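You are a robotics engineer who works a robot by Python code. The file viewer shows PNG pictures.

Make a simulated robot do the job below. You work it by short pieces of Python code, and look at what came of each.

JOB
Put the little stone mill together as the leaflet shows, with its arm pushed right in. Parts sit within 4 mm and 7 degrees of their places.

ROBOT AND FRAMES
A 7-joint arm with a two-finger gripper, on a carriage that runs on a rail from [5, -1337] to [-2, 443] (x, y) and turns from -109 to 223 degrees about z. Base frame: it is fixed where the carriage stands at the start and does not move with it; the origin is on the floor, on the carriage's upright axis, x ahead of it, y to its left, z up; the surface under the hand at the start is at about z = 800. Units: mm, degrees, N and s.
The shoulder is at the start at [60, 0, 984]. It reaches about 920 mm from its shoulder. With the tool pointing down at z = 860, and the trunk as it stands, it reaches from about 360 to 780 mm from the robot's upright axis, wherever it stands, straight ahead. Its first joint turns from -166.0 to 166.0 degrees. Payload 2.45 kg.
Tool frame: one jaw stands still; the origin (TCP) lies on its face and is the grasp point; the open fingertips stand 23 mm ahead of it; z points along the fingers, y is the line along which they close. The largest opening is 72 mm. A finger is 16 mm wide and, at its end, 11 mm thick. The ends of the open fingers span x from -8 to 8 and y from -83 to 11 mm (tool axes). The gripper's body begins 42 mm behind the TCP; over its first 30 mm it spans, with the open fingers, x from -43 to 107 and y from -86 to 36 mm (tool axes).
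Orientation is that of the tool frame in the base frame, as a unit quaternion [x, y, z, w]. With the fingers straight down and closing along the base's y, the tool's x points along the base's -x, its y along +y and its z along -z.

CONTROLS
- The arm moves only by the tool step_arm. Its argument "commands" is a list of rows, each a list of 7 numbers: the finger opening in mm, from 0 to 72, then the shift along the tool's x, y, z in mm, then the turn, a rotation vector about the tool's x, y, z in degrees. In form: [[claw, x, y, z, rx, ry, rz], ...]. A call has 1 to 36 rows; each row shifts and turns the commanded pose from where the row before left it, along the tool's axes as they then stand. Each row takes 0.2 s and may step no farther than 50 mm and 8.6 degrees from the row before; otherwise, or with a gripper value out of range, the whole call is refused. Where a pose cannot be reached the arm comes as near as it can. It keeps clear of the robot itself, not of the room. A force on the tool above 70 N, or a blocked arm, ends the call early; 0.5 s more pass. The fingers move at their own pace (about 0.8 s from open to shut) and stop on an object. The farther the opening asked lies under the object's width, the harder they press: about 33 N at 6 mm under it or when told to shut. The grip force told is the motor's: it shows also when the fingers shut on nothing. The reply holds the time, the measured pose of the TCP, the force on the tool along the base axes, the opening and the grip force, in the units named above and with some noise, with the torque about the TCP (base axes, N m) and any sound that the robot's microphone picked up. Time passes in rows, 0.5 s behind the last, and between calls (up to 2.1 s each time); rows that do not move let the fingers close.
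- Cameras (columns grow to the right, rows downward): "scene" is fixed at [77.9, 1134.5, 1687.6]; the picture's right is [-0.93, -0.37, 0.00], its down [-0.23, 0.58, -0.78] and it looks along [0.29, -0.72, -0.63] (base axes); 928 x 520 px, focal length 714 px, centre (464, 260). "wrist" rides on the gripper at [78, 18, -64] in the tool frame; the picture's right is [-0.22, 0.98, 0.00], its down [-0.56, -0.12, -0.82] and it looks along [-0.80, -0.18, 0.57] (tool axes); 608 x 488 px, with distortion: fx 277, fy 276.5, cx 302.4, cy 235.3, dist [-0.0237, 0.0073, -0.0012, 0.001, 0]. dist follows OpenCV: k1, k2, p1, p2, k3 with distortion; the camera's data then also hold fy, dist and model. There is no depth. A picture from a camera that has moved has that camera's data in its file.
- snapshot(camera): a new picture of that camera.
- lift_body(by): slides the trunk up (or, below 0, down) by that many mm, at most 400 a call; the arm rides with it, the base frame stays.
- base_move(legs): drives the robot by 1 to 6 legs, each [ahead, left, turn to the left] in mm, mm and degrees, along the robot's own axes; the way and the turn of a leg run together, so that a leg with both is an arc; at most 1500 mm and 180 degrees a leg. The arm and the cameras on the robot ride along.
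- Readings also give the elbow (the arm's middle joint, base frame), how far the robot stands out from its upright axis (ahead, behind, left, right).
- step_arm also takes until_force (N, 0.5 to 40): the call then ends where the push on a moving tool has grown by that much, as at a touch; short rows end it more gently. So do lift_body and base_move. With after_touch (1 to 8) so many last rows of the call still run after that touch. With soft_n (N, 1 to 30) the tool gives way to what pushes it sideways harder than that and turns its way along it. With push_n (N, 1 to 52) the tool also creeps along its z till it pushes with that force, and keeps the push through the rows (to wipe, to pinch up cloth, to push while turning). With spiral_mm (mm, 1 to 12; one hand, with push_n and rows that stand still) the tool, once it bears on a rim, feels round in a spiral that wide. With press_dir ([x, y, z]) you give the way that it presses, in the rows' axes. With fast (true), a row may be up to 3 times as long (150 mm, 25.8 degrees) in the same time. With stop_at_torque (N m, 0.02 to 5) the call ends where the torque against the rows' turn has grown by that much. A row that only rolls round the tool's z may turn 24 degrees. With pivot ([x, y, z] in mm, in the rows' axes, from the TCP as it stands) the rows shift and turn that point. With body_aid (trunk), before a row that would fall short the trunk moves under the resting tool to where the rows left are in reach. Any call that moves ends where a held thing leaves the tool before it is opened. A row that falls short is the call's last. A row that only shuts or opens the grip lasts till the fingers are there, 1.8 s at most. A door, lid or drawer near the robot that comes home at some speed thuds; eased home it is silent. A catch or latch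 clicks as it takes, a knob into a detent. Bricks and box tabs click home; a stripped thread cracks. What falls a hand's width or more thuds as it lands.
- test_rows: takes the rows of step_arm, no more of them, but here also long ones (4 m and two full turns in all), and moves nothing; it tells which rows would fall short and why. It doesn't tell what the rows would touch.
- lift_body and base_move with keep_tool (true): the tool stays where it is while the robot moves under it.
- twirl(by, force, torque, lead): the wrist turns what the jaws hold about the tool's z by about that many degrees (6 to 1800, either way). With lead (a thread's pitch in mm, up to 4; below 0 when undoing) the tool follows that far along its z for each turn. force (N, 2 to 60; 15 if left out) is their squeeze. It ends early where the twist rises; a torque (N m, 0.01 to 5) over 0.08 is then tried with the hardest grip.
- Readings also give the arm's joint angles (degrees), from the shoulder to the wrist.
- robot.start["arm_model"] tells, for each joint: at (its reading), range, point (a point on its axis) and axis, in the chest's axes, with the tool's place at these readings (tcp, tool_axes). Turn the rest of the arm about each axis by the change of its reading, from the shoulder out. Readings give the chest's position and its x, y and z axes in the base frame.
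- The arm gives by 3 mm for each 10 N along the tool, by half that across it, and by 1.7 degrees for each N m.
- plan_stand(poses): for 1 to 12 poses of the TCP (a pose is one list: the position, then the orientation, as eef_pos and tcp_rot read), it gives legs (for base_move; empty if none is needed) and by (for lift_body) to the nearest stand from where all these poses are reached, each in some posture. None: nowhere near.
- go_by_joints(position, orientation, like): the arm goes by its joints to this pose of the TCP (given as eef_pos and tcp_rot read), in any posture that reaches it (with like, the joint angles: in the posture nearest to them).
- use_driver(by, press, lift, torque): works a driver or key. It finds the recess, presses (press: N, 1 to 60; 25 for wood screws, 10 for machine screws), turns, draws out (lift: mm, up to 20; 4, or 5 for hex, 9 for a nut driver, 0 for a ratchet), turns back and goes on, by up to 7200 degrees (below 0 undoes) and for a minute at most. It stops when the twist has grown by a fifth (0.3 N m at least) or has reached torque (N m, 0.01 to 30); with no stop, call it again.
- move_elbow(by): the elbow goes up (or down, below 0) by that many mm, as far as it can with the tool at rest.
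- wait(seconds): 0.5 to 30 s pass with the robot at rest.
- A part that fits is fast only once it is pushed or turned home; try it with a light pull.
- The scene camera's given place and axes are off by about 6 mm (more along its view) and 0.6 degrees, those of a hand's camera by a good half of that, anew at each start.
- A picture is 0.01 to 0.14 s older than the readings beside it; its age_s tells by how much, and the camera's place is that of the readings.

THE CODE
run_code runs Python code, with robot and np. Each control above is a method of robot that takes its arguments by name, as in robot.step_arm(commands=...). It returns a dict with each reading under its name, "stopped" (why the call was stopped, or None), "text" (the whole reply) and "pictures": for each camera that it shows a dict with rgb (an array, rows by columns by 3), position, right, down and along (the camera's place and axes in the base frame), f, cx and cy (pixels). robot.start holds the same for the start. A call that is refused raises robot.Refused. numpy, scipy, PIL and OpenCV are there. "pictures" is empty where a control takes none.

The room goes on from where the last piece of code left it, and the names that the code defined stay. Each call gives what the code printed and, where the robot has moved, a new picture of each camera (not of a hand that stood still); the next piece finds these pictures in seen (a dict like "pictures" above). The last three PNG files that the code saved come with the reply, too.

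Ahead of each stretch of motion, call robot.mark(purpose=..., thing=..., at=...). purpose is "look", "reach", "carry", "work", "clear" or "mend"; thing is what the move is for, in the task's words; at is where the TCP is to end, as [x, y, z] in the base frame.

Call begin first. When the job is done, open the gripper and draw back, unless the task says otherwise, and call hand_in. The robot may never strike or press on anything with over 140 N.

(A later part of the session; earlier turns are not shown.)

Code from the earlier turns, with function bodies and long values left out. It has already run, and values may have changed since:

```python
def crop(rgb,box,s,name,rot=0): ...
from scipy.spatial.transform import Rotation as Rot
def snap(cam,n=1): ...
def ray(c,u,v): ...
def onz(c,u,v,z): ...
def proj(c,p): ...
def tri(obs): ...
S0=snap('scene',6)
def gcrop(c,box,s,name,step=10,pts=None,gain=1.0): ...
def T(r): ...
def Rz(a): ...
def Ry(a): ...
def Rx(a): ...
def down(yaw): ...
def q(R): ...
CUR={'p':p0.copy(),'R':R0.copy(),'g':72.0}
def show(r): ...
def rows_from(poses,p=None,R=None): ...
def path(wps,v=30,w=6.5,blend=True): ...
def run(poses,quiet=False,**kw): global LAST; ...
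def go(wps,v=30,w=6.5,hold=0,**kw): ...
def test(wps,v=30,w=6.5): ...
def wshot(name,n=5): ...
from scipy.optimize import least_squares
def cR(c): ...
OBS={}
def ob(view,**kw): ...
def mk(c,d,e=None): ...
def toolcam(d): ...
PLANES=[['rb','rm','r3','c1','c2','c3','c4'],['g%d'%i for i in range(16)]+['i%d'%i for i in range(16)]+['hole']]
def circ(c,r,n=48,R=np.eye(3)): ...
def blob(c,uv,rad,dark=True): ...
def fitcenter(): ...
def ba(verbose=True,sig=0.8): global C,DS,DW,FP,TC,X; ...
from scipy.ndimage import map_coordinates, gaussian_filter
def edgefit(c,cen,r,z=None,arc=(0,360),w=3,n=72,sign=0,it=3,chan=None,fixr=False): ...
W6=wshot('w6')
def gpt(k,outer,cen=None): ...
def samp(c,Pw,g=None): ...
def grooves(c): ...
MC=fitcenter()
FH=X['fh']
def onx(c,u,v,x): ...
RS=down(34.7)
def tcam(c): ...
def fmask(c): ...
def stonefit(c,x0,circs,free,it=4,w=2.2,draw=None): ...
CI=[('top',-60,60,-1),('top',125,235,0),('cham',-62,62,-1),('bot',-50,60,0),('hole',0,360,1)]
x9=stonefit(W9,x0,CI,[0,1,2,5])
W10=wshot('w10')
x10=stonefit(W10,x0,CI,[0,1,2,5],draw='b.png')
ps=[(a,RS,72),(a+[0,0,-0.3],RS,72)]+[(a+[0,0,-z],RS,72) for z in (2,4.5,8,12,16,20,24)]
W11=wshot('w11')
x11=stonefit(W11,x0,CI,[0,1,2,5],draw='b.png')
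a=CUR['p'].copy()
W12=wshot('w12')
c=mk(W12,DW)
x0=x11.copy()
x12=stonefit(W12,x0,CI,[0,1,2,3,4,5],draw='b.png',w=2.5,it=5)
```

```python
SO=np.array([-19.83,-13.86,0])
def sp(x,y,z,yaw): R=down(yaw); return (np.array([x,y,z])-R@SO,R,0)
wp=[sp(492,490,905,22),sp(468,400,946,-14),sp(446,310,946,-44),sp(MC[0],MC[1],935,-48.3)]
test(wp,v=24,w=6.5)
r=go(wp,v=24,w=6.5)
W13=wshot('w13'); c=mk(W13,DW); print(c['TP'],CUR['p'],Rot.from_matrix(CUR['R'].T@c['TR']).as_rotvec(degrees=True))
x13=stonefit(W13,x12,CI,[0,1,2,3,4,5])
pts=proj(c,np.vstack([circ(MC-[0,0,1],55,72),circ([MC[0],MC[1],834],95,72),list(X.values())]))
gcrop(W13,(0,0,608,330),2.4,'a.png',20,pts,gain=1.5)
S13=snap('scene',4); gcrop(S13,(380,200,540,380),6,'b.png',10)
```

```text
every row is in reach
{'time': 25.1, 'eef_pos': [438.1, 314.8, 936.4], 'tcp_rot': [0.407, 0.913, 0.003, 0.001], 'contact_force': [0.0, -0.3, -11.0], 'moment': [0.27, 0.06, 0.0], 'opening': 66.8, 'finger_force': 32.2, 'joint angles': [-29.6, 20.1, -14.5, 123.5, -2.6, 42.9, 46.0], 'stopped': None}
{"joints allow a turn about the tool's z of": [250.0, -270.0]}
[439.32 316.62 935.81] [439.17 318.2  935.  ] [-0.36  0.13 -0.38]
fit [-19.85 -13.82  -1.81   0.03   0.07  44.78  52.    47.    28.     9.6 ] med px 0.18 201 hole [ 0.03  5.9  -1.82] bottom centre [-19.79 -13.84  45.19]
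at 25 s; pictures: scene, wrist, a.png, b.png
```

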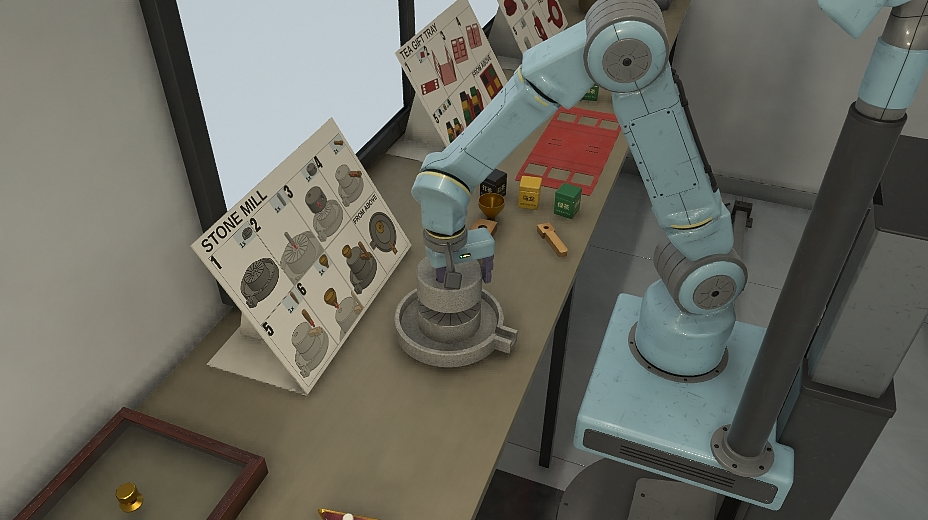

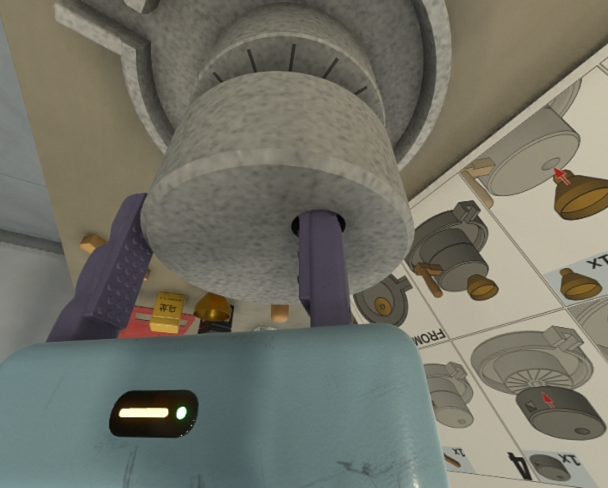

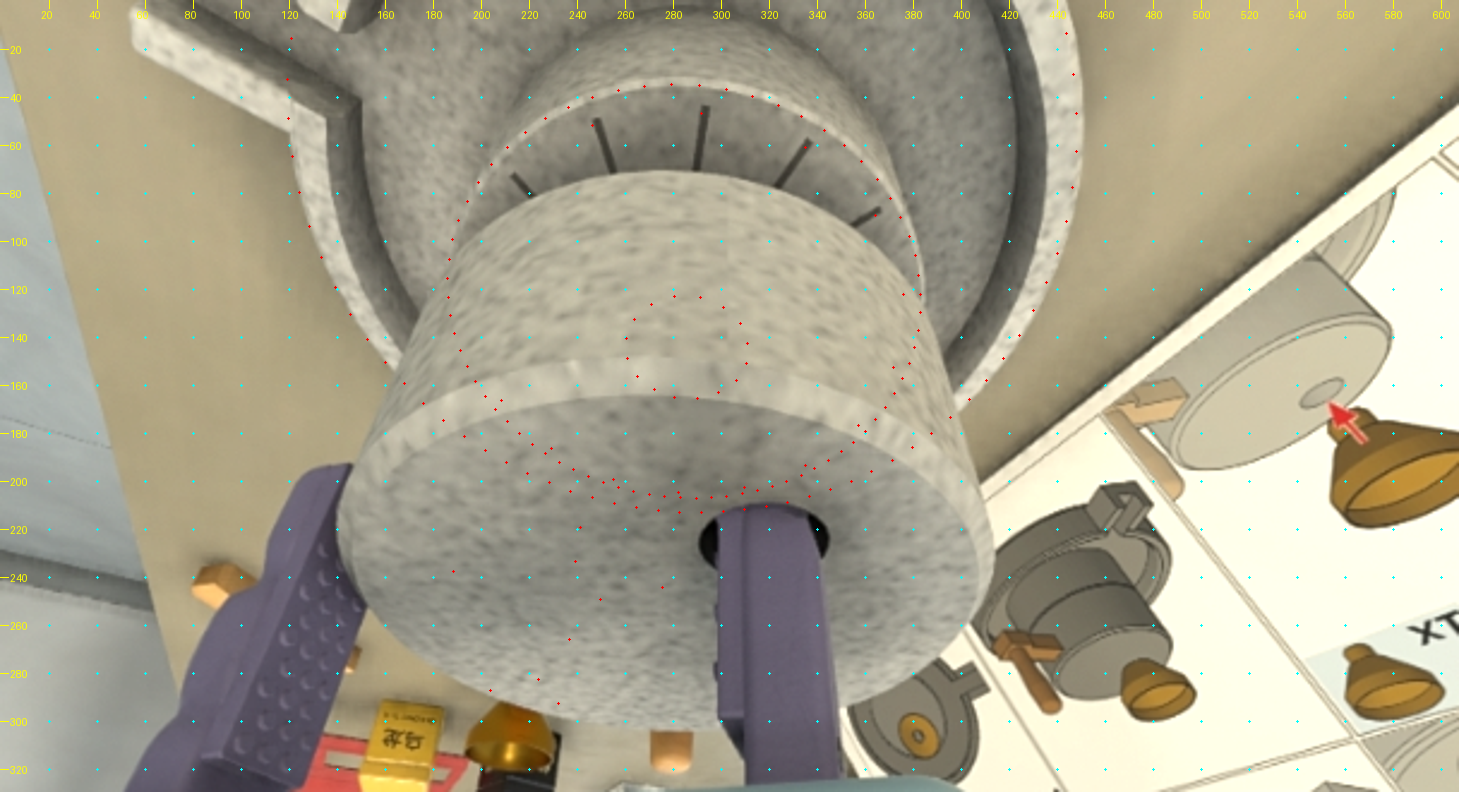

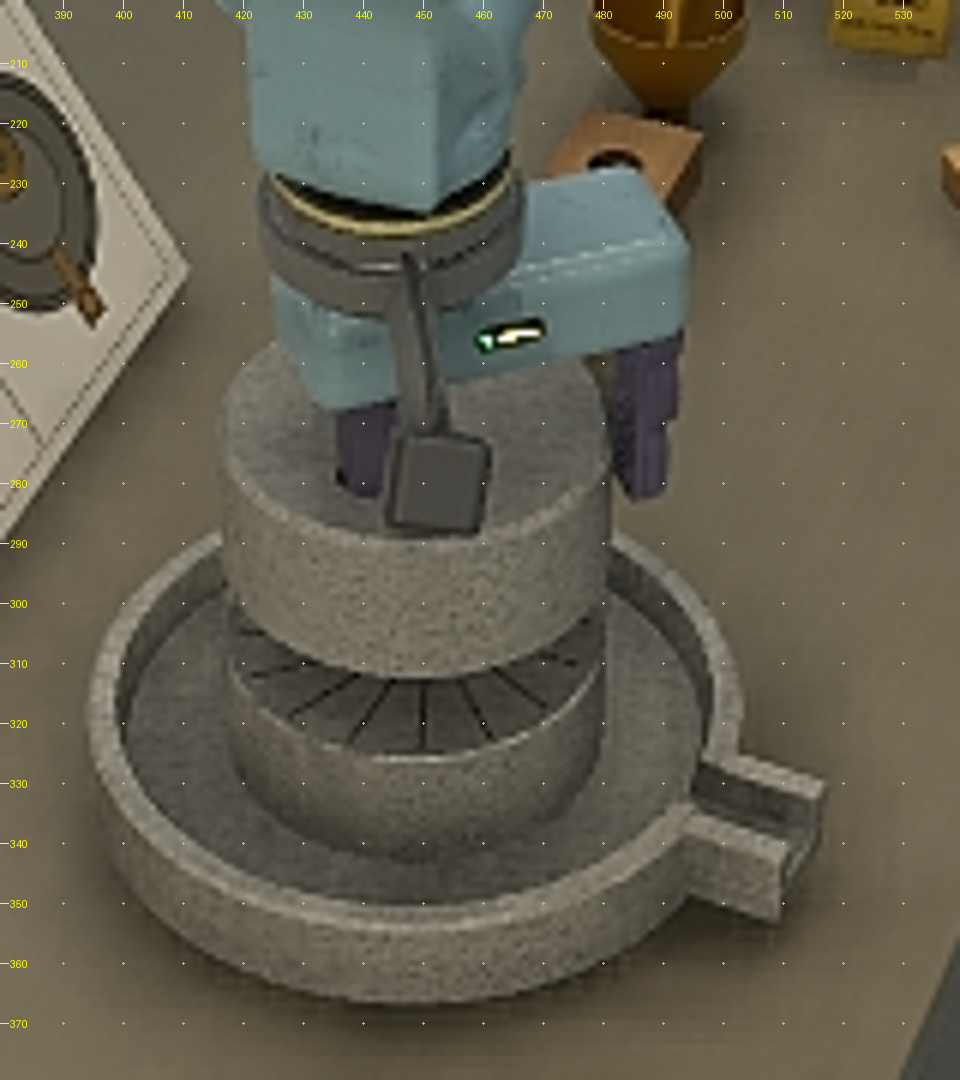

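```python
def millfit(c,circs,x0,free,w=2.5,it=4,tR=None):
    """level circles about a common axis; x=[cx,cy,cz, extra...]; circs: (fn(x)->(dz,r),a0,a1,sign). Uses camera c (base frame)"""
    g=c['rgb'].astype(float).mean(2); m=fmask(c); x=np.array(x0,float)
    for i in range(it):
        E=[]
        for fn,a0,a1,sg in circs:
            dz,r=fn(x); cen=x[:3]+[0,0,dz]; ww=w if i<2 else 1.0; rr=np.linspace(r-ww,r+ww,45); U=[]
            for a in np.radians(np.arange(a0,a1,1.5)):
                uv=proj(c,cen+np.outer(rr,[np.cos(a),np.sin(a),0]))
                if uv.min()<1 or uv[:,0].max()>606 or map_coordinates(m,[uv[:,1],uv[:,0]],order=0).max()>0: continue
                pr=map_coordinates(g,[uv[:,1],uv[:,0]],order=1); d=np.gradient(gaussian_filter(pr,0.5*44/np.linalg.norm(uv[-1]-uv[0]),mode='nearest'))
                d=np.abs(d) if sg==0 else d*sg; U.append(uv[np.argmax(d)])
            if U: E.append((fn,np.array([ray(c,*u)[1] for u in U])))
        def res(y):
            xx=x.copy(); xx[free]=y; out=[]
            for fn,D in E:
                dz,r=fn(xx); o=c['position']; Pp=o+D*((xx[2]+dz-o[2])/D[:,2])[:,None]; out.append(np.hypot(*(Pp[:,:2]-xx[:2]).T)-r)
            return np.concatenate(out)
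        s=least_squares(res,x[free],loss='cauchy',f_scale=0.2); x[free]=s.x
    print('mill',x,'med',round(float(np.median(np.abs(s.fun))),2),len(s.fun)); return x
c=mk(W13,DW)
cham=lambda x:(-1,55); rim_in=lambda x:(x[3],x[4])
xm=millfit(c,[(cham,75,195,-1)],[*MC,-28,88],[0,1,2])
xm2=millfit(c,[(cham,75,195,-1)],[*MC,-28,88],[0,1])
g=grooves(c); g={k:v for k,v in g.items() if k in('g9','g10','g11','g12','g13')}; print(g)
ks=list(g)
s=least_squares(lambda x:(proj(c,[gpt(int(k[1:]),True,x) for k in ks])-np.array([g[k] for k in ks])).ravel(),MC); print('grooves',s.x,s.fun)
bc=c['TP']+c['TR']@np.array([-19.81,-13.84,45.7]); print('stone bottom centre',bc)
# spout direction
for z in (833.5,834.5):
    a,b=onz(c,55,20.5,z),onz(c,119.5,54.5,z); print(a,b,np.degrees(np.arctan2(*(a-b)[[1,0]])))
gcrop(W13,(40,0,180,80),10,'a.png',10,gain=1.5)
# pin top in w6
print('pin top',tri([(C['w6'],264.7,108),(C['s'],448.3,296.5)]),onz(C['w6'],264.7,108,882.3))
gcrop(W6,(240,55,300,125),14,'b.png',5,gain=1.6)
```

```text
mill [442.31 295.3  861.46 -28.    88.  ] med 0.05 80
mill [442.26 295.61 862.48 -28.    88.  ] med 0.09 80
{'g9': (np.float64(336.8974297317928), np.float64(57.82650112224701)), 'g10': (np.float64(293.65604176678943), np.float64(43.543719396321734)), 'g11': (np.float64(247.91474313075167), np.float64(48.8647150076996))}
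grooves [442.21 295.66 862.18] [ 0.01  0.08 -0.05 -0.13  0.04  0.06]
stone bottom centre [442.46 292.92 889.98]
[319.14 283.99 833.5 ] [347.2  282.59 833.5 ] 177.12983467736547
[319.63 284.62 834.5 ] [347.51 283.22 834.5 ] 177.12983467736538
pin top (array([443.26, 293.96, 878.89]), [1.1, 1.1]) [442.54 293.64 882.3 ]
at 25 s; pictures: a.png, b.png
```

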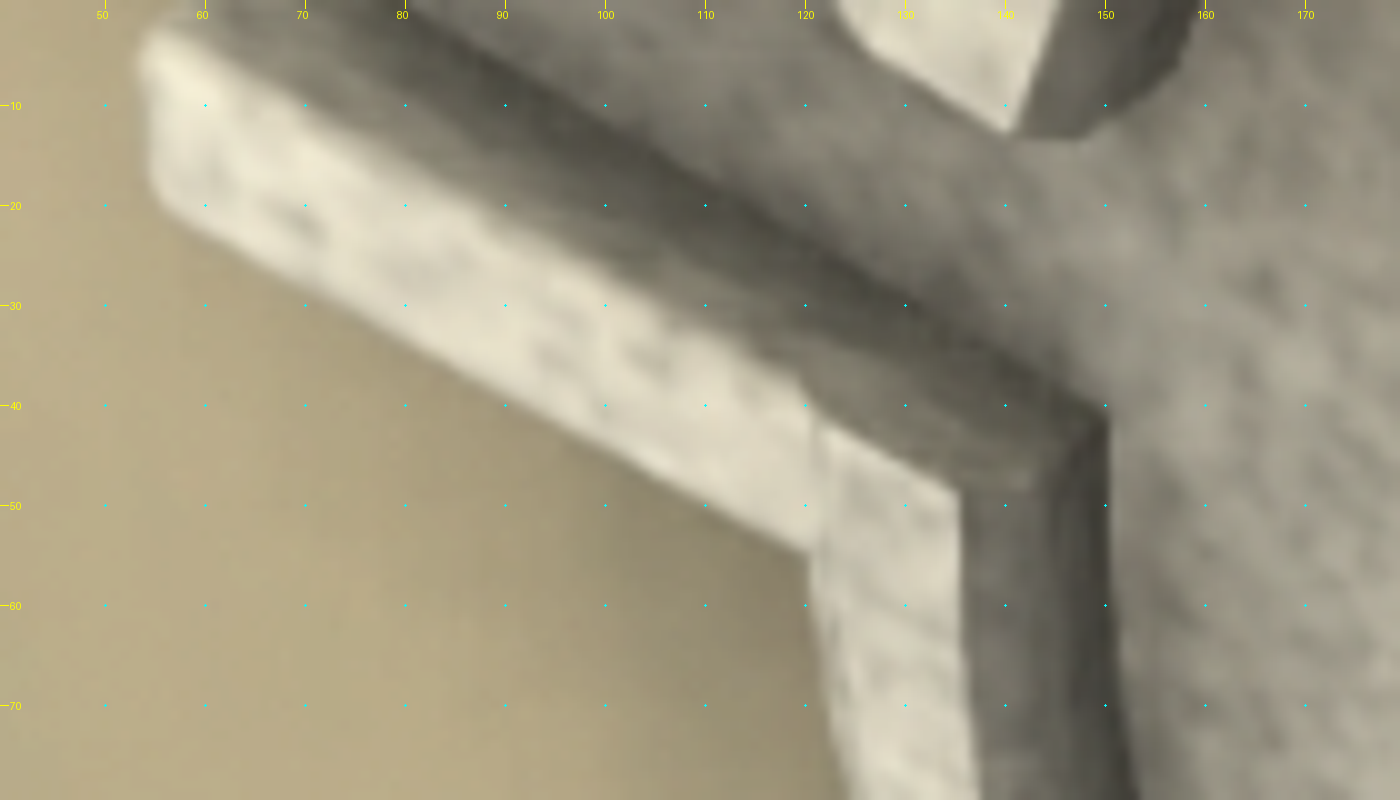

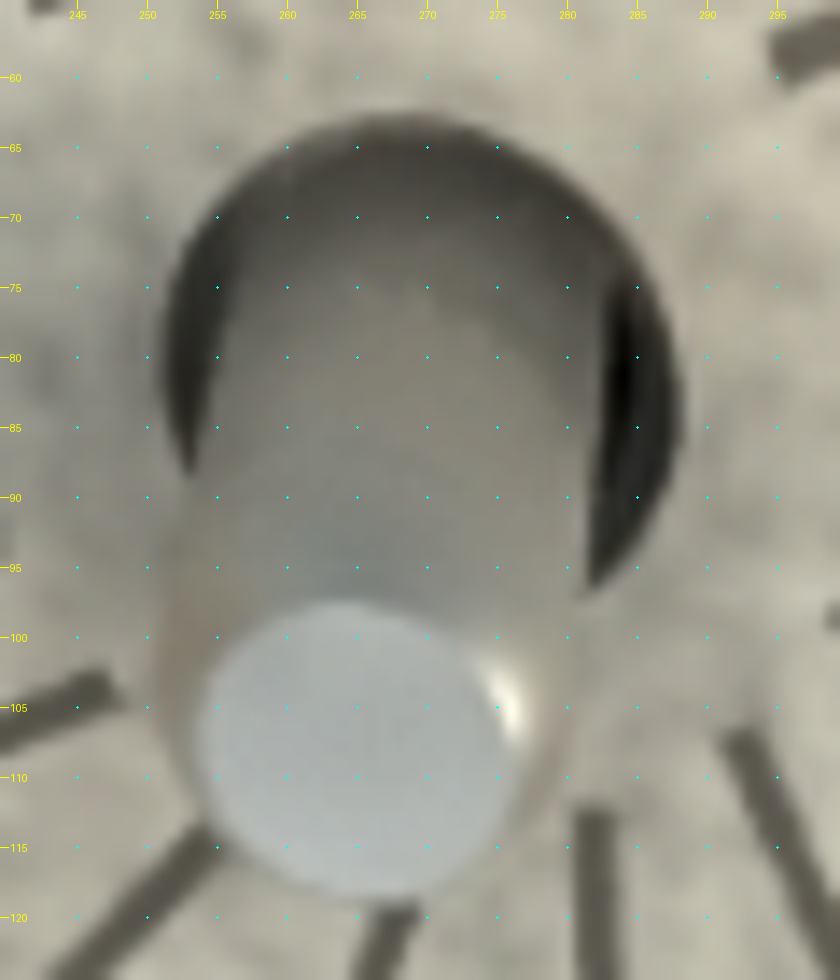

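```python
CUR['p']=c['TP']+(MC-np.array([442.25,295.55,862.1]))
R=CUR['R']; a=CUR['p']+[0.1,2.35,0]
ps=[(a+[0,0,-z],R,0) for z in (1.5,4,7,10,14,18,22,25,28,30,32)]
r=run(ps,until_force=9)
W14=wshot('w14'); c=mk(W14,DW); print(c['TP'],a)
x14=stonefit(W14,x13,CI,[0,1,2,3,4,5])
S14=snap('scene',4); gcrop(S14,(380,220,540,380),6,'b.png',10)
```

```text
{'time': 27.9, 'eef_pos': [439.9, 319.4, 907.9], 'tcp_rot': [0.406, 0.914, 0.0, 0.0], 'contact_force': [-0.1, 0.6, -9.7], 'moment': [0.22, -0.03, 0.01], 'opening': 66.8, 'finger_force': 32.0, 'joint angles': [-29.2, 23.5, -13.5, 124.4, -0.1, 38.3, 46.7], 'stopped': "stopped in row 11: the force on the tool changed by as much as was asked; the commanded pose now lies on the row's line, as far along as the tool got"}
{"joints allow a turn about the tool's z of": [250.0, -270.0], 'stopped in row 11': "the force on the tool changed by as much as was asked; the commanded pose now lies on the row's line, as far along as the tool got"}
[440.72 319.82 907.  ] [439.17 317.6  936.19]
fit [-19.96 -13.88  -1.76   0.1    0.    44.76  52.    47.    28.     9.6 ] med px 0.88 200 hole [-0.07  5.84 -1.73] bottom centre [-19.95 -13.96  45.24]
at 28 s; pictures: scene, wrist, b.png
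```

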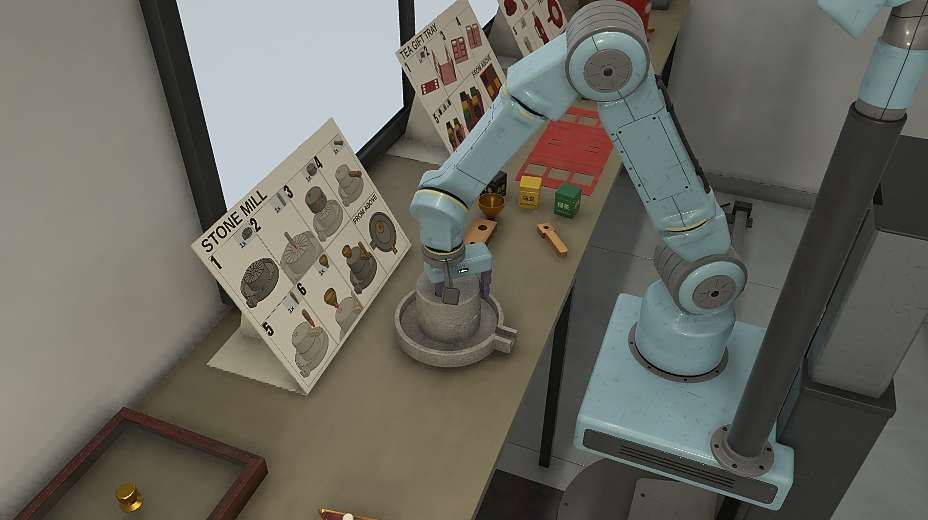

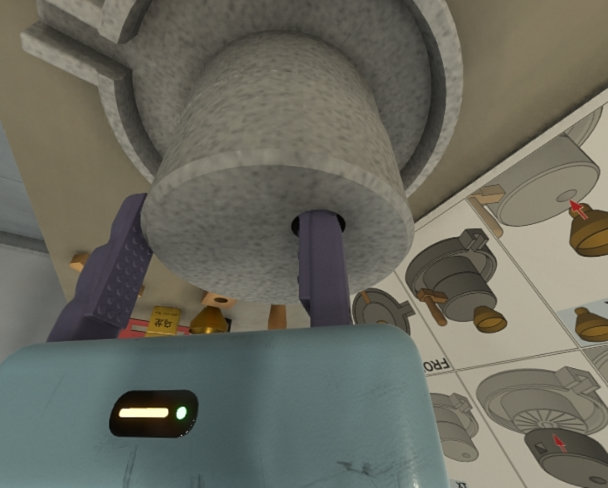

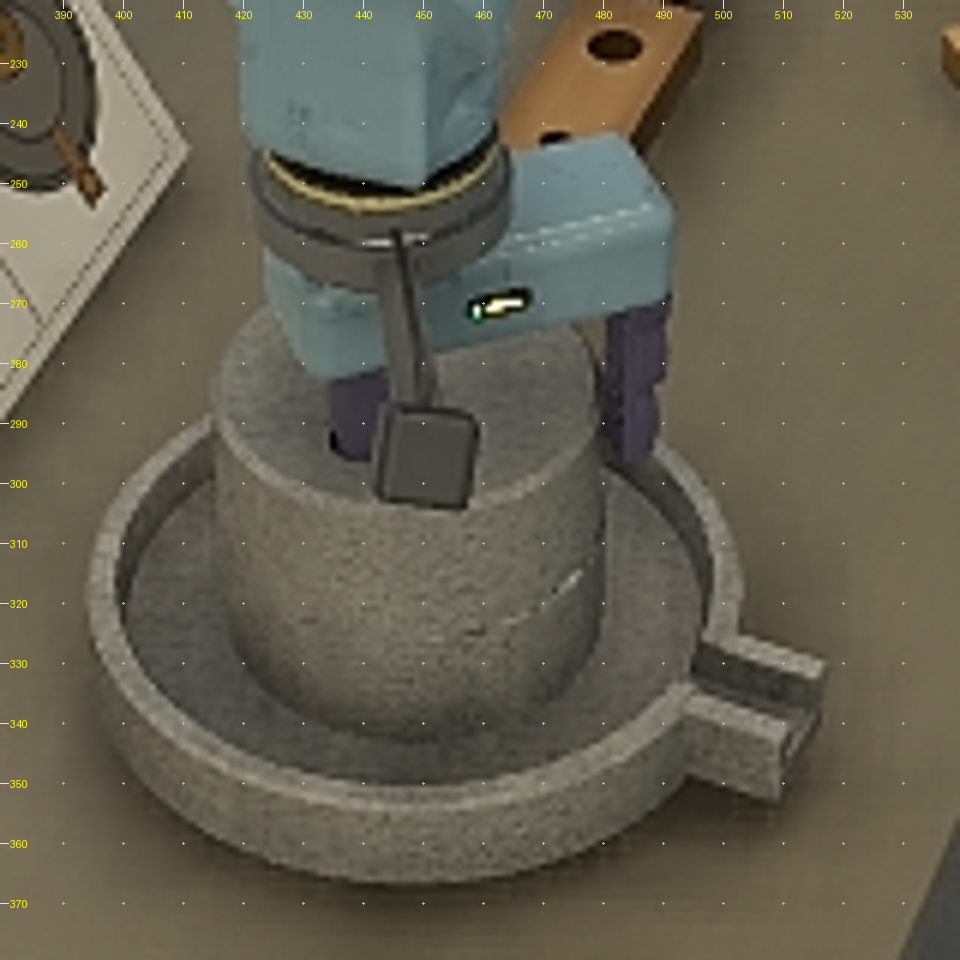

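```python
CUR['R']=down(-48.1); CUR['p']=np.array([440.3,319.2,907.5]); R=CUR['R']; a=CUR['p'].copy()
robot.mark(purpose='clear',thing='upper stone',at=[441,320,942])
b=a+R@np.array([0,1.1,0])
ps=[(a+[0,0,-0.6],R,0),(a+[0,0,-0.6],R,72)]
r=run(ps)
ps=[(b+[0,0,z],R,72) for z in (0,3,8,13,18,23,28,33)]
r=run(ps,until_force=7)
W15=wshot('w15'); c=mk(W15,DW); print(c['TP'],CUR['p'])
x0=x13.copy(); x0[1]-=1.1; x0[2]=c['TP'][2]-909.5; x0[3:5]=0
x15=stonefit(W15,x0,[k for k in CI if k[0]!='bot'],[0,1,2,5],w=2.6,it=5)
cs=C['s']
for z in (815,):
    for nm,uv in dict(h1=(536.4,224.8),h2=(548.9,221.8),h3=(554.3,230.5),h4=(542.2,233.3),s1=(545,232.4),t1=(560,251.8),t2=(567.3,250),hole=(545.6,227)).items(): print(nm,onz(cs,*uv,z))
print(tri([(cs,536.4,224.8),(C['w0'],184.2,15.5)]))
gcrop(S0,(528,214,578,264),20,'a.png',5)
```

```text
{'time': 28.5, 'eef_pos': [439.6, 319.4, 908.0], 'tcp_rot': [0.406, 0.914, 0.001, 0.0], 'contact_force': [1.4, 1.7, -0.2], 'moment': [0.04, -0.01, -0.01], 'opening': 71.7, 'finger_force': 0.0, 'joint angles': [-29.1, 23.5, -13.4, 124.5, 0.0, 38.2, 46.7], 'stopped': None}
{"joints allow a turn about the tool's z of": [250.0, -270.0]}
{'time': 30.3, 'eef_pos': [438.5, 321.0, 924.3], 'tcp_rot': [0.407, 0.914, 0.0, 0.0], 'contact_force': [-0.4, 0.2, -0.1], 'moment': [0.04, 0.01, 0.0], 'opening': 71.7, 'finger_force': 0.1, 'joint angles': [-29.9, 21.7, -14.1, 123.7, -1.8, 41.2, 47.0], 'stopped': "stopped in row 6: the force on the tool changed by as much as was asked; the commanded pose now lies on the row's line, as far along as the tool got"}
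{"joints allow a turn about the tool's z of": [250.0, -270.0], 'stopped in row 6': "the force on the tool changed by as much as was asked; the commanded pose now lies on the row's line, as far along as the tool got"}
[438.2  321.05 925.24] [438.5 321.  924.3]
fit [-20.63 -14.13  14.02   0.     0.    43.87  52.    47.    28.     9.6 ] med px 0.32 167 hole [-0.45  5.28 14.02] bottom centre [-20.63 -14.13  61.02]
h1 [385.41 -48.37 815.  ]
h2 [364.1  -68.39 815.  ]
h3 [345.01 -42.64 815.  ]
h4 [365.53 -24.05 815.  ]
s1 [361.05 -29.18 815.  ]
t1 [314.73  22.55 815.  ]
t2 [302.72  11.52 815.  ]
hole [365.28 -47.9  815.  ]
(array([386.27, -50.51, 813.44]), [0.3, 0.3])
at 30 s; pictures: scene, wrist, a.png
```

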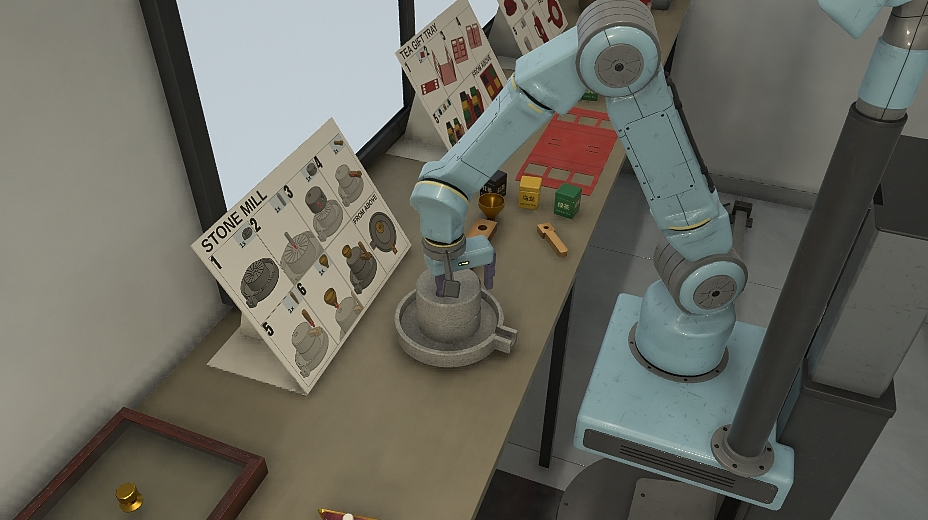

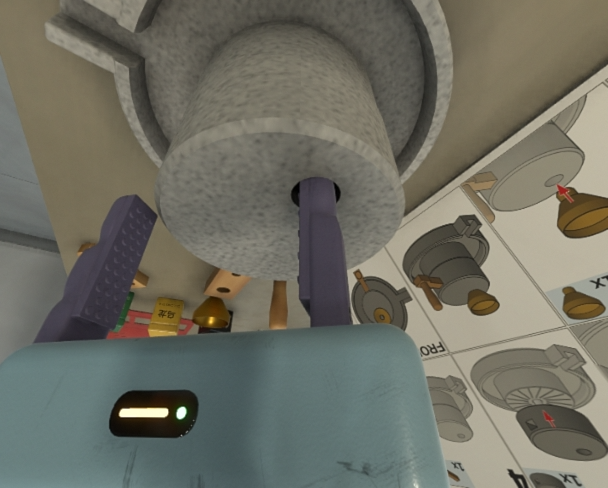

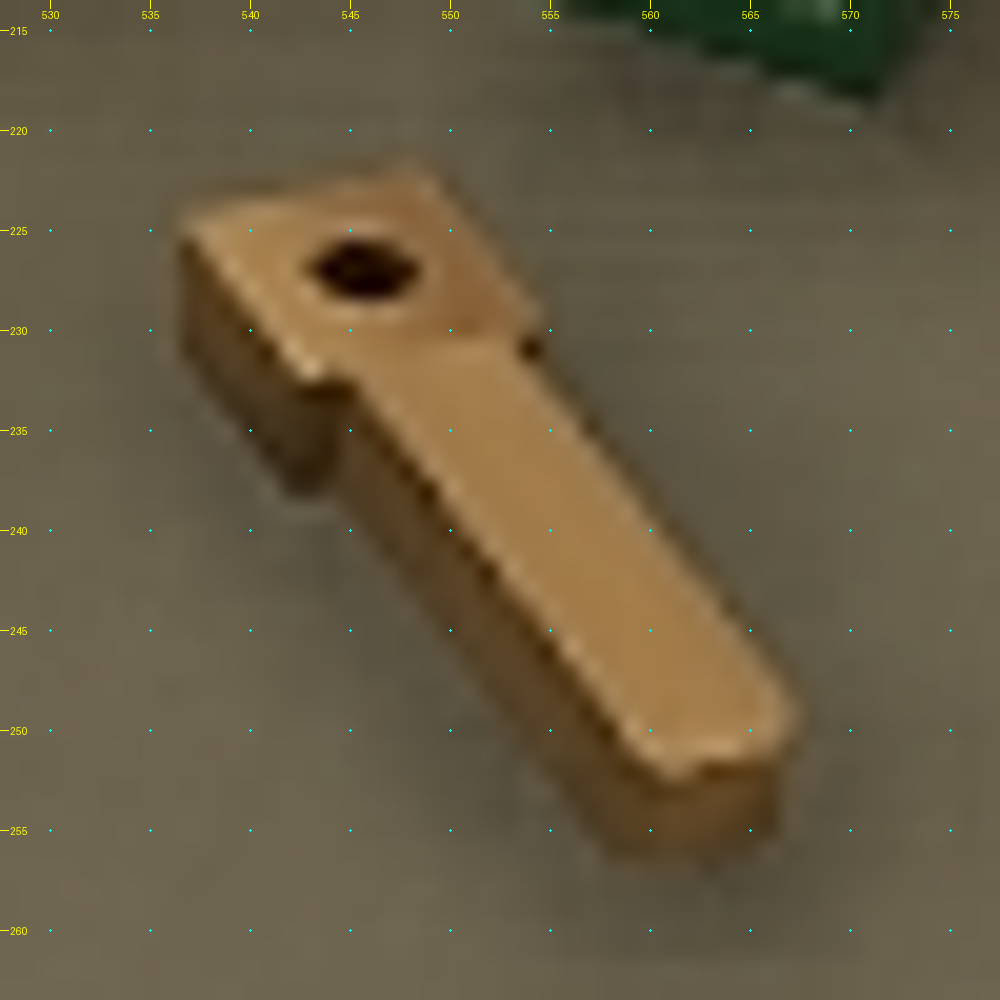

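```python
CUR['R']=R; b=CUR['p']+R@np.array([-0.45,1.0,0])
r=run([(b+[0,0,z],R,72) for z in (0.5,4,9,14)],until_force=8)
W16=wshot('w16'); c=mk(W16,DW); print(c['TP'],CUR['p'])
x0=x15.copy(); x0[:2]+=[0.45,-1]; x0[2]=c['TP'][2]-910
x16=stonefit(W16,x0,[k for k in CI if k[0]!='bot'],[0,1,2,5],w=2.6,it=5)
print(c['TP']+c['TR']@x16[:3])
def height(c,top,bot):
    b=onz(c,*bot,801); zs=np.linspace(800,950,601); uv=proj(c,np.c_[np.tile(b[:2],(601,1)),zs]); return b,zs[np.argmin(np.linalg.norm(uv-top,axis=1))]
print('yellow',height(cs,(539,188.5),(537,209.2)),'green',height(cs,(573.5,197),(571.2,218.5)))
RA=down(131.1); AG=np.array([347.6,-27.9,0])
wp=[((430,270,955),down(-20),60),(AG+RA[:,1]*14+[0,0,915],down(125),40),(AG+RA[:,1]*14+[0,0,885],RA,40)]
test(wp,v=30,w=8.3); print(len(path(wp,30,8.3)))
```

```text
{'time': 31.6, 'eef_pos': [439.5, 321.0, 938.1], 'tcp_rot': [0.407, 0.914, 0.0, 0.0], 'contact_force': [0.6, -0.1, 0.1], 'moment': [0.0, -0.01, -0.01], 'opening': 71.7, 'finger_force': 0.0, 'joint angles': [-30.2, 20.3, -14.5, 122.6, -3.4, 44.1, 46.8], 'stopped': None}
{"joints allow a turn about the tool's z of": [250.0, -270.0]}
[440.51 320.15 938.3 ] [439.54 321.33 938.3 ]
fit [-19.23 -15.25  27.99   0.     0.    44.01  52.    47.    28.     9.6 ] med px 0.17 200 hole [ 0.9   4.2  27.99] bottom centre [-19.23 -15.25  74.99]
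[442.08 295.62 910.33]
yellow (array([ 406.16, -123.84,  801.  ]), np.float64(854.75)) green (array([ 327.39, -117.08,  801.  ]), np.float64(856.25))
every row is in reach
23
at 32 s; pictures: scene, wrist
```

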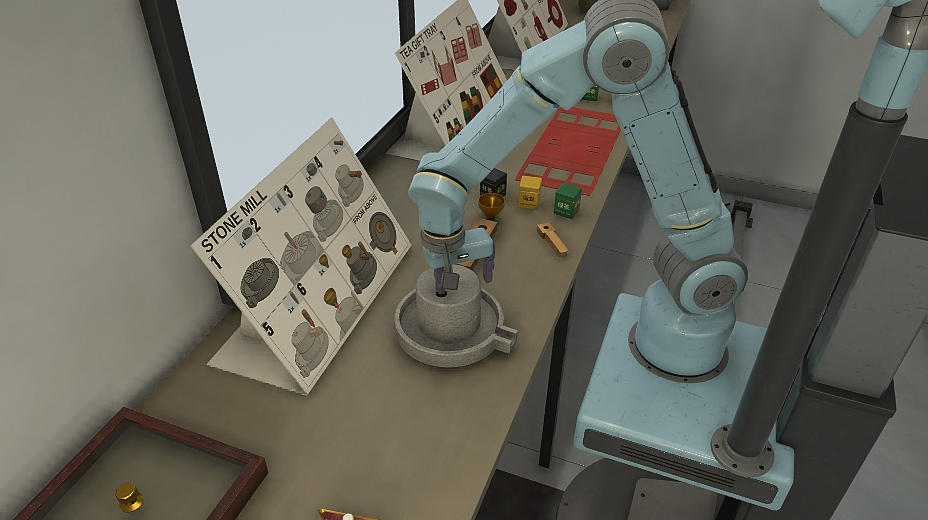

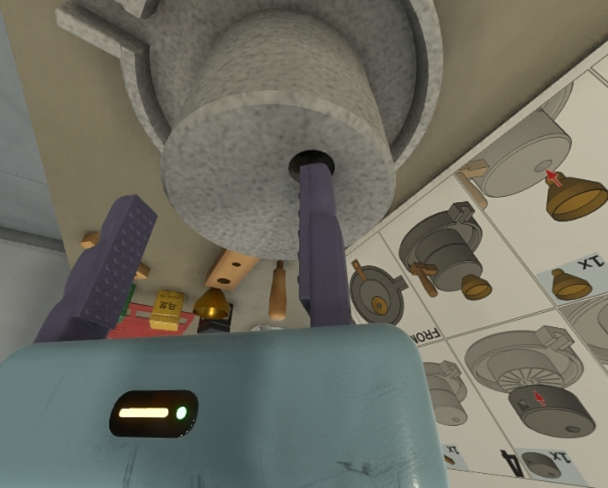

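```python
robot.mark(purpose='reach',thing='wooden arm',at=list(AG+RA[:,1]*10+[0,0,826]))
CUR['p']=np.array([440.,320.3,938.2])
r=go(wp,v=30,w=8.3)
W17=wshot('w17'); c=mk(W17,DW); print(c['TP'],CUR['p'],Rot.from_matrix(CUR['R'].T@c['TR']).as_rotvec(degrees=True))
gcrop(W17,(200,10,370,230),5.5,'a.png',10,gain=1.3)
gcrop(W17,(0,130,220,340),5.5,'b.png',10,gain=1.3)
```

```text
{'time': 36.7, 'eef_pos': [335.5, -38.1, 883.3], 'tcp_rot': [0.911, -0.412, -0.002, -0.001], 'contact_force': [0.9, 0.1, 0.4], 'moment': [-0.03, 0.02, 0.03], 'opening': 41.8, 'finger_force': 0.0, 'joint angles': [55.7, 23.7, 18.8, 132.8, -24.9, 30.0, -161.6], 'stopped': None}
{"joints allow a turn about the tool's z of": [360.0, -40.0]}
[337.4  -36.56 884.46] [337.05 -37.1  885.  ] [-0.07 -0.21 -0.15]
at 37 s; pictures: scene, wrist, a.png, b.png
```

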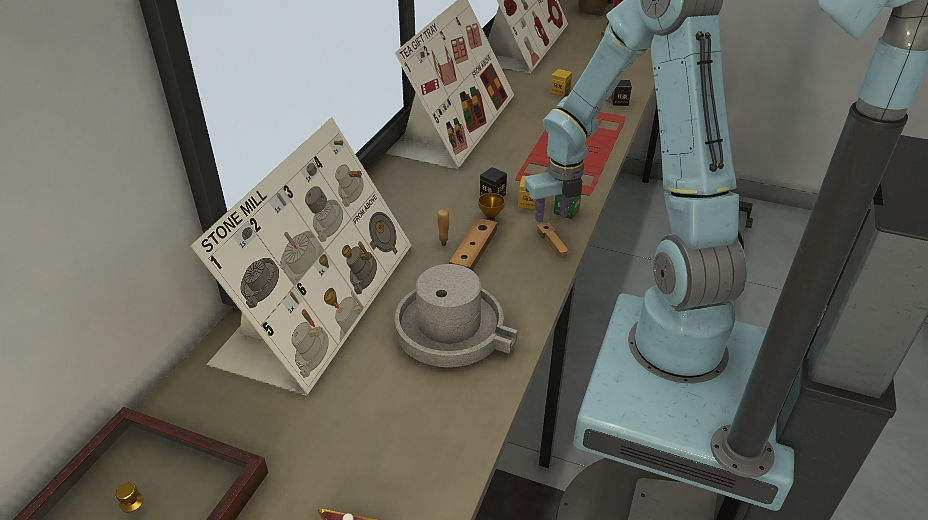

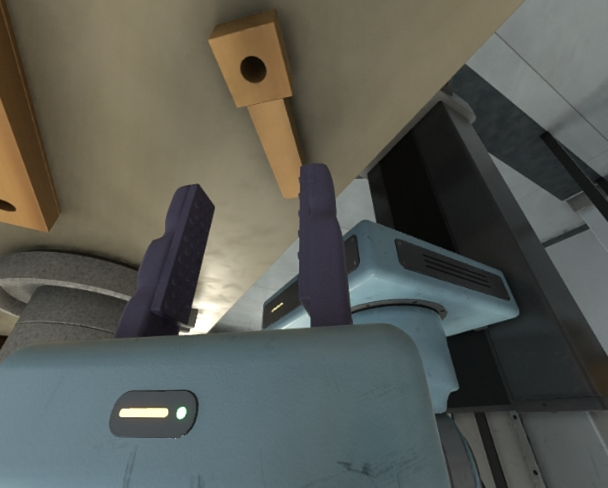

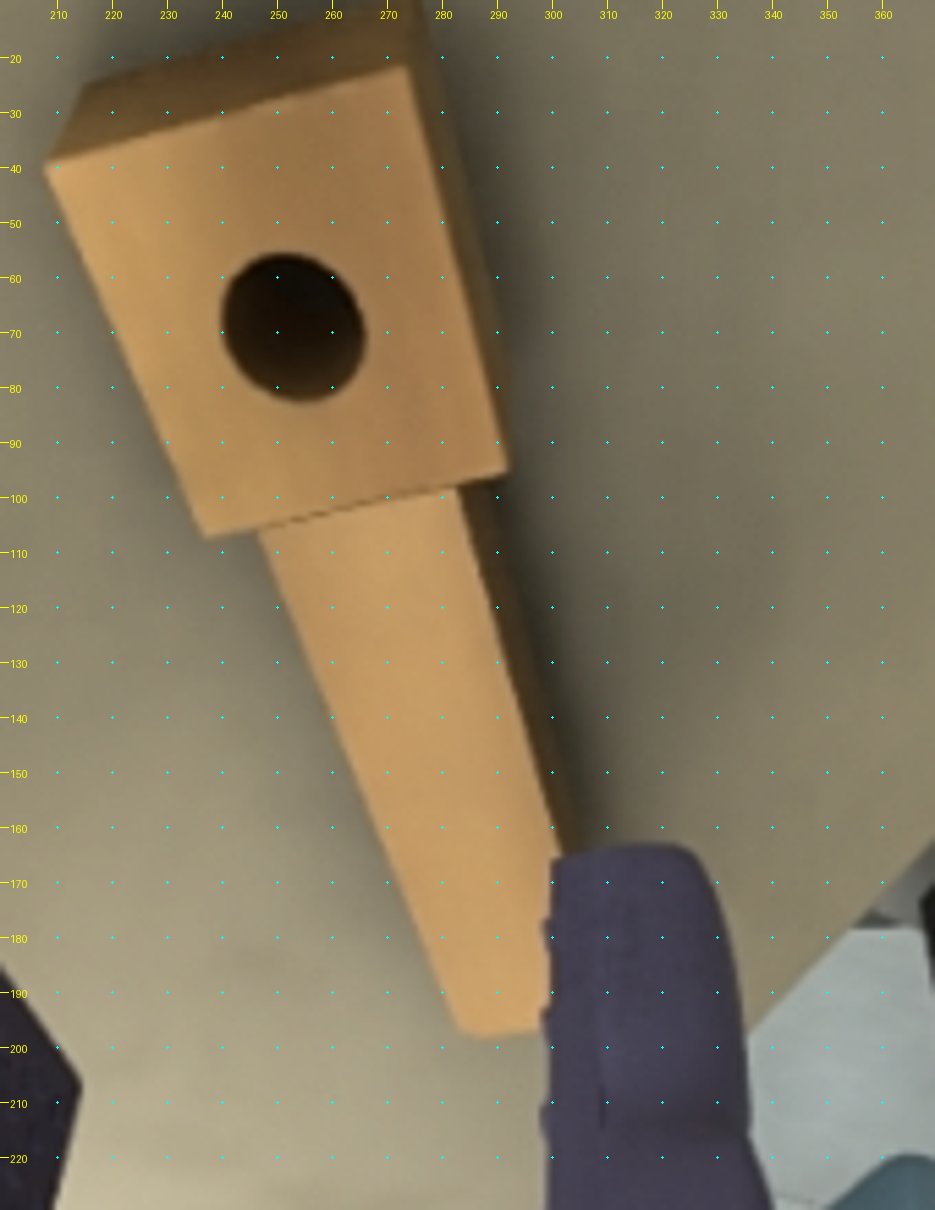

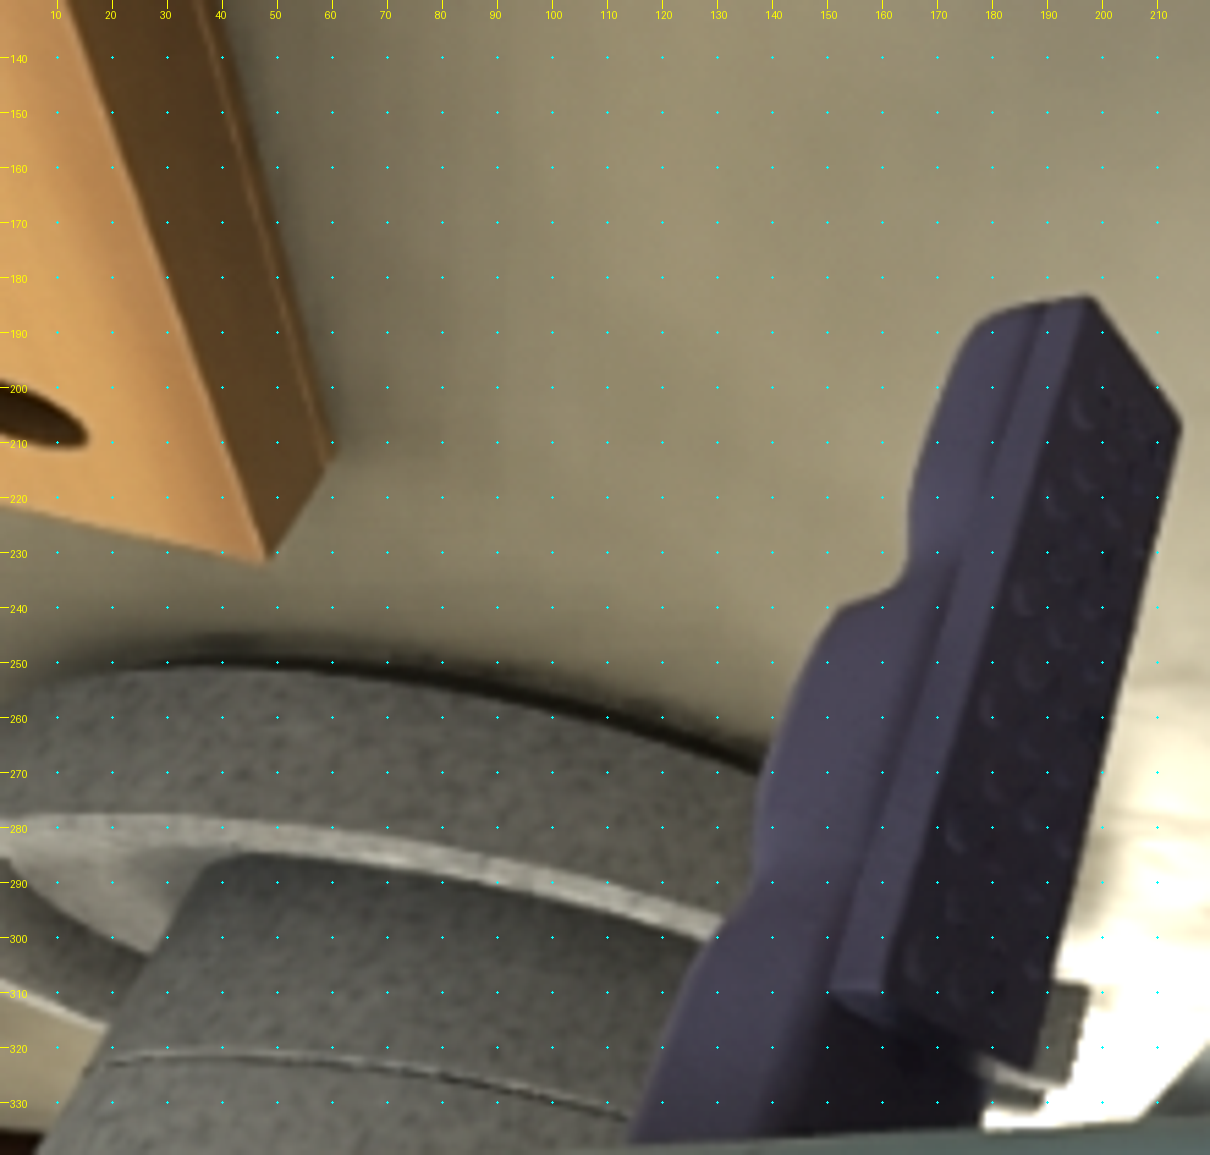

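```python
ob('w17',c1=(48.3,232.4),c1b=(60.8,212.8),h1=(207.5,39.2),h2=(273.3,21.2),h3=(291.9,95.3),h4=(236.6,107.5),ah=(253,69.6))
ob('s',h1=(536.3,224.6),ah=(545.7,226.9)); ob('w0',h1=(184.2,15.7))
PLANES.append(['h1','ah'])
ba(False); MC=fitcenter(); c=C['w17']; print(X['h1'],X['ah'],X['c1b'],MC)
z=X['ah'][2]
pp={k:onz(c,*OBS[k]['w17'],z) for k in ('h1','h2','h3','h4','ah')}
for k,uv in dict(sl0=(246.3,106),sl1=(282.8,196),sr0=(282.7,98.5),sr1=(301,163),tip=(290,198)).items(): pp[k]=onz(c,*uv,z)
pp['h1b']=onz(c,215.2,24.6,X['c1b'][2])
for k,p in pp.items(): print(k,p,c['TR'].T@(p-c['TP']))
print(edgefit(c,X['ah'],5.8,sign=1,w=2))
def linefit(c,a,b,w=2.0,n=30,chan=(1,0,-1)):
    g=c['rgb'].astype(float)@np.array(chan,float); a=np.array(a);b=np.array(b); t=(b-a)/np.linalg.norm(b-a); nn=np.array([-t[1],t[0],0]); E=[]
    for s in np.linspace(0.05,0.95,n):
        Pw=a+(b-a)*s+np.outer(np.linspace(-w,w,61),nn); d=np.abs(np.gradient(gaussian_filter(samp(c,Pw,g),4,mode='nearest'))); E.append(Pw[np.argmax(d)])
    E=np.array(E); m=E.mean(0); v=np.linalg.svd(E-m)[2][0]; v*=np.sign(v@t); return m,np.degrees(np.arctan2(v[1],v[0]))
for a,b,ch in (('sl0','sl1',(1,0,-1)),('sr0','sr1',(1,1,1)),('h1','h4',(1,1,0)),('h2','h3',(1,1,1)),('h1','h2',(1,1,1))):
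    m,an=linefit(c,pp[a],pp[b],chan=ch); print(a,b,m,an,c['TR'].T@(m-c['TP']))
print('yaw',np.degrees(np.arctan2(-c['TR'][1,0],-c['TR'][0,0])))
```

```text
cost 34.9 223 DW [-1.02 -2.71  1.7  -0.01  0.39 -0.24] sd [0.24 0.42 0.57 0.11 0.1  0.08] 
DS [-5.93 -1.28 -0.76  0.16  0.38  0.08] FP [ 7.64  0.75 22.95] cam in tool [ 78.38  17.04 -60.81]
w0 E [-0.47 -0.29 -0.01 -0.01  0.02  0.  ] TP [ 397.82   61.29 1071.76] read [ 397.5   60.2 1072. ] cmd [ 397.5   60.2 1072. ]
w1 E [ 0.02 -0.18 -0.37  0.01  0.01 -0.01] TP [417.01 150.24 936.23] read [417.4 150.6 935.8] cmd [417. 149. 935.]
w17 E [-1.07 -0.75 -0.88 -0.04  0.02  0.07] TP [336.22 -37.4  883.55] read [335.5 -38.1 883.3] cmd [337.05 -37.1  885.  ]
w2 E [-0.07 -0.3  -0.78 -0.02  0.01 -0.02] TP [414.39 145.96 869.65] read [413.3 145.6 868.8] cmd [414.6 146.  871. ]
w4 E [ 1.39  0.23 -0.39  0.02 -0.01 -0.01] TP [440.98 298.33 923.89] read [441.6 298.5 923.7] cmd [442.32 298.7  926.  ]
w5 E [-0.06  0.28  0.1  -0.03 -0.    0.01] TP [442.41 298.92 889.34] read [442.4 300.  888.4] cmd [442.4 300.  888.4]
w6 E [-0.31  0.38 -0.01  0.02 -0.02  0.  ] TP [455.42 314.   926.57] read [455.2 313.9 925.8] cmd [455. 314. 925.]
w7 E [-0.14 -0.47 -0.72 -0.01  0.02 -0.  ] TP [453.88 509.22 926.12] read [454.1 508.5 925.5] cmd [455. 509. 925.]
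[ 441.97  294.22   51.13   14.75 -110.65  -97.17] 0.13850014973832003
[386.21 -49.29 815.9 ] [365.83 -47.2  815.92] [463.13 139.14 801.34] [441.97 294.22 862.65]
h1 [386.18 -49.31 815.92] [ 42.16 -29.78  67.43]
h2 [365.44 -67.68 815.92] [42.26 -2.08 67.48]
h3 [345.65 -45.22 815.92] [12.33 -2.05 67.58]
h4 [366.5  -26.77 815.92] [ 12.23 -29.88  67.53]
ah [365.85 -47.19 815.92] [ 27.14 -15.91  67.5 ]
sl0 [362.61 -29.79 815.92] [ 11.94 -24.97  67.54]
sl1 [319.12  19.11 815.92] [-53.51 -24.59  67.76]
sr0 [348.76 -41.73 815.92] [11.76 -6.69 67.57]
sr1 [322.15 -11.66 815.92] [-28.4   -6.55  67.71]
tip [313.97  18.53 815.92] [-56.47 -20.34  67.78]
h1b [385.85 -49.86 801.34] [ 42.39 -29.2   82.01]
(array([365.9 , -47.17, 815.92]), np.float64(5.63), 0.0)
sl0 sl1 [340.94  -5.27 815.92] 131.5110818909169 [-20.79 -24.88  67.65]
sr0 sr1 [335.52 -26.64 815.92] 131.6157590413437 [-8.32 -6.7  67.64]
h1 h4 [376.37 -38.02 815.92] 131.33998259422378 [ 27.2  -29.87  67.48]
h2 h3 [355.54 -56.45 815.92] 131.51088204090294 [27.29 -2.06 67.53]
h1 h2 [375.77 -58.45 815.92] -138.34055332657775 [ 42.15 -15.93  67.45]
yaw 131.3145130639037
at 37 s; pictures: none, as the robot has not moved
```

```python
CUR['p']=c['TP'].copy(); CUR['R']=c['TR'].copy(); RA=down(131.55)
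a=CUR['p']+c['TR']@np.array([0.8,-3.8,0]); b=CUR['p']+c['TR']@np.array([0.8,-6.1,0])
r=go([((a[0],a[1],845),RA,36),((a[0],a[1],834),RA,34),((b[0],b[1],826.8),RA,32)],v=14)
r=run([(CUR['p'],RA,0)])
W18=wshot('w18'); c=mk(W18,DW); print(c['TP'],CUR['p'],Rot.from_matrix(CUR['R'].T@c['TR']).as_rotvec(degrees=True))
gcrop(W18,(170,40,370,290),5,'a.png',10,gain=1.3)
```

```text
{'time': 38.2, 'eef_pos': [341.5, -33.1, 828.7], 'tcp_rot': [0.911, -0.412, 0.003, 0.001], 'contact_force': [-0.7, -1.0, -0.5], 'moment': [-0.02, 0.04, -0.02], 'opening': 33.4, 'finger_force': 0.1, 'joint angles': [50.6, 31.5, 14.3, 134.0, -31.4, 19.2, -148.9], 'stopped': None}
{"joints allow a turn about the tool's z of": [360.0, -50.0]}
{'time': 39.0, 'eef_pos': [341.4, -33.1, 828.7], 'tcp_rot': [0.911, -0.412, 0.003, 0.001], 'contact_force': [-0.1, -0.7, -0.1], 'moment': [0.01, -0.01, -0.02], 'opening': 16.9, 'finger_force': 33.1, 'joint angles': [50.6, 31.5, 14.2, 134.0, -31.4, 19.2, -148.9], 'stopped': None}
{'mean force': [0.12, 0.03, 0.13], "joints allow a turn about the tool's z of": [360.0, -50.0]}
[343.3  -32.21 829.58] [341.33 -33.97 826.8 ] [0.11 0.33 0.26]
at 39 s; pictures: scene, wrist, a.png
```

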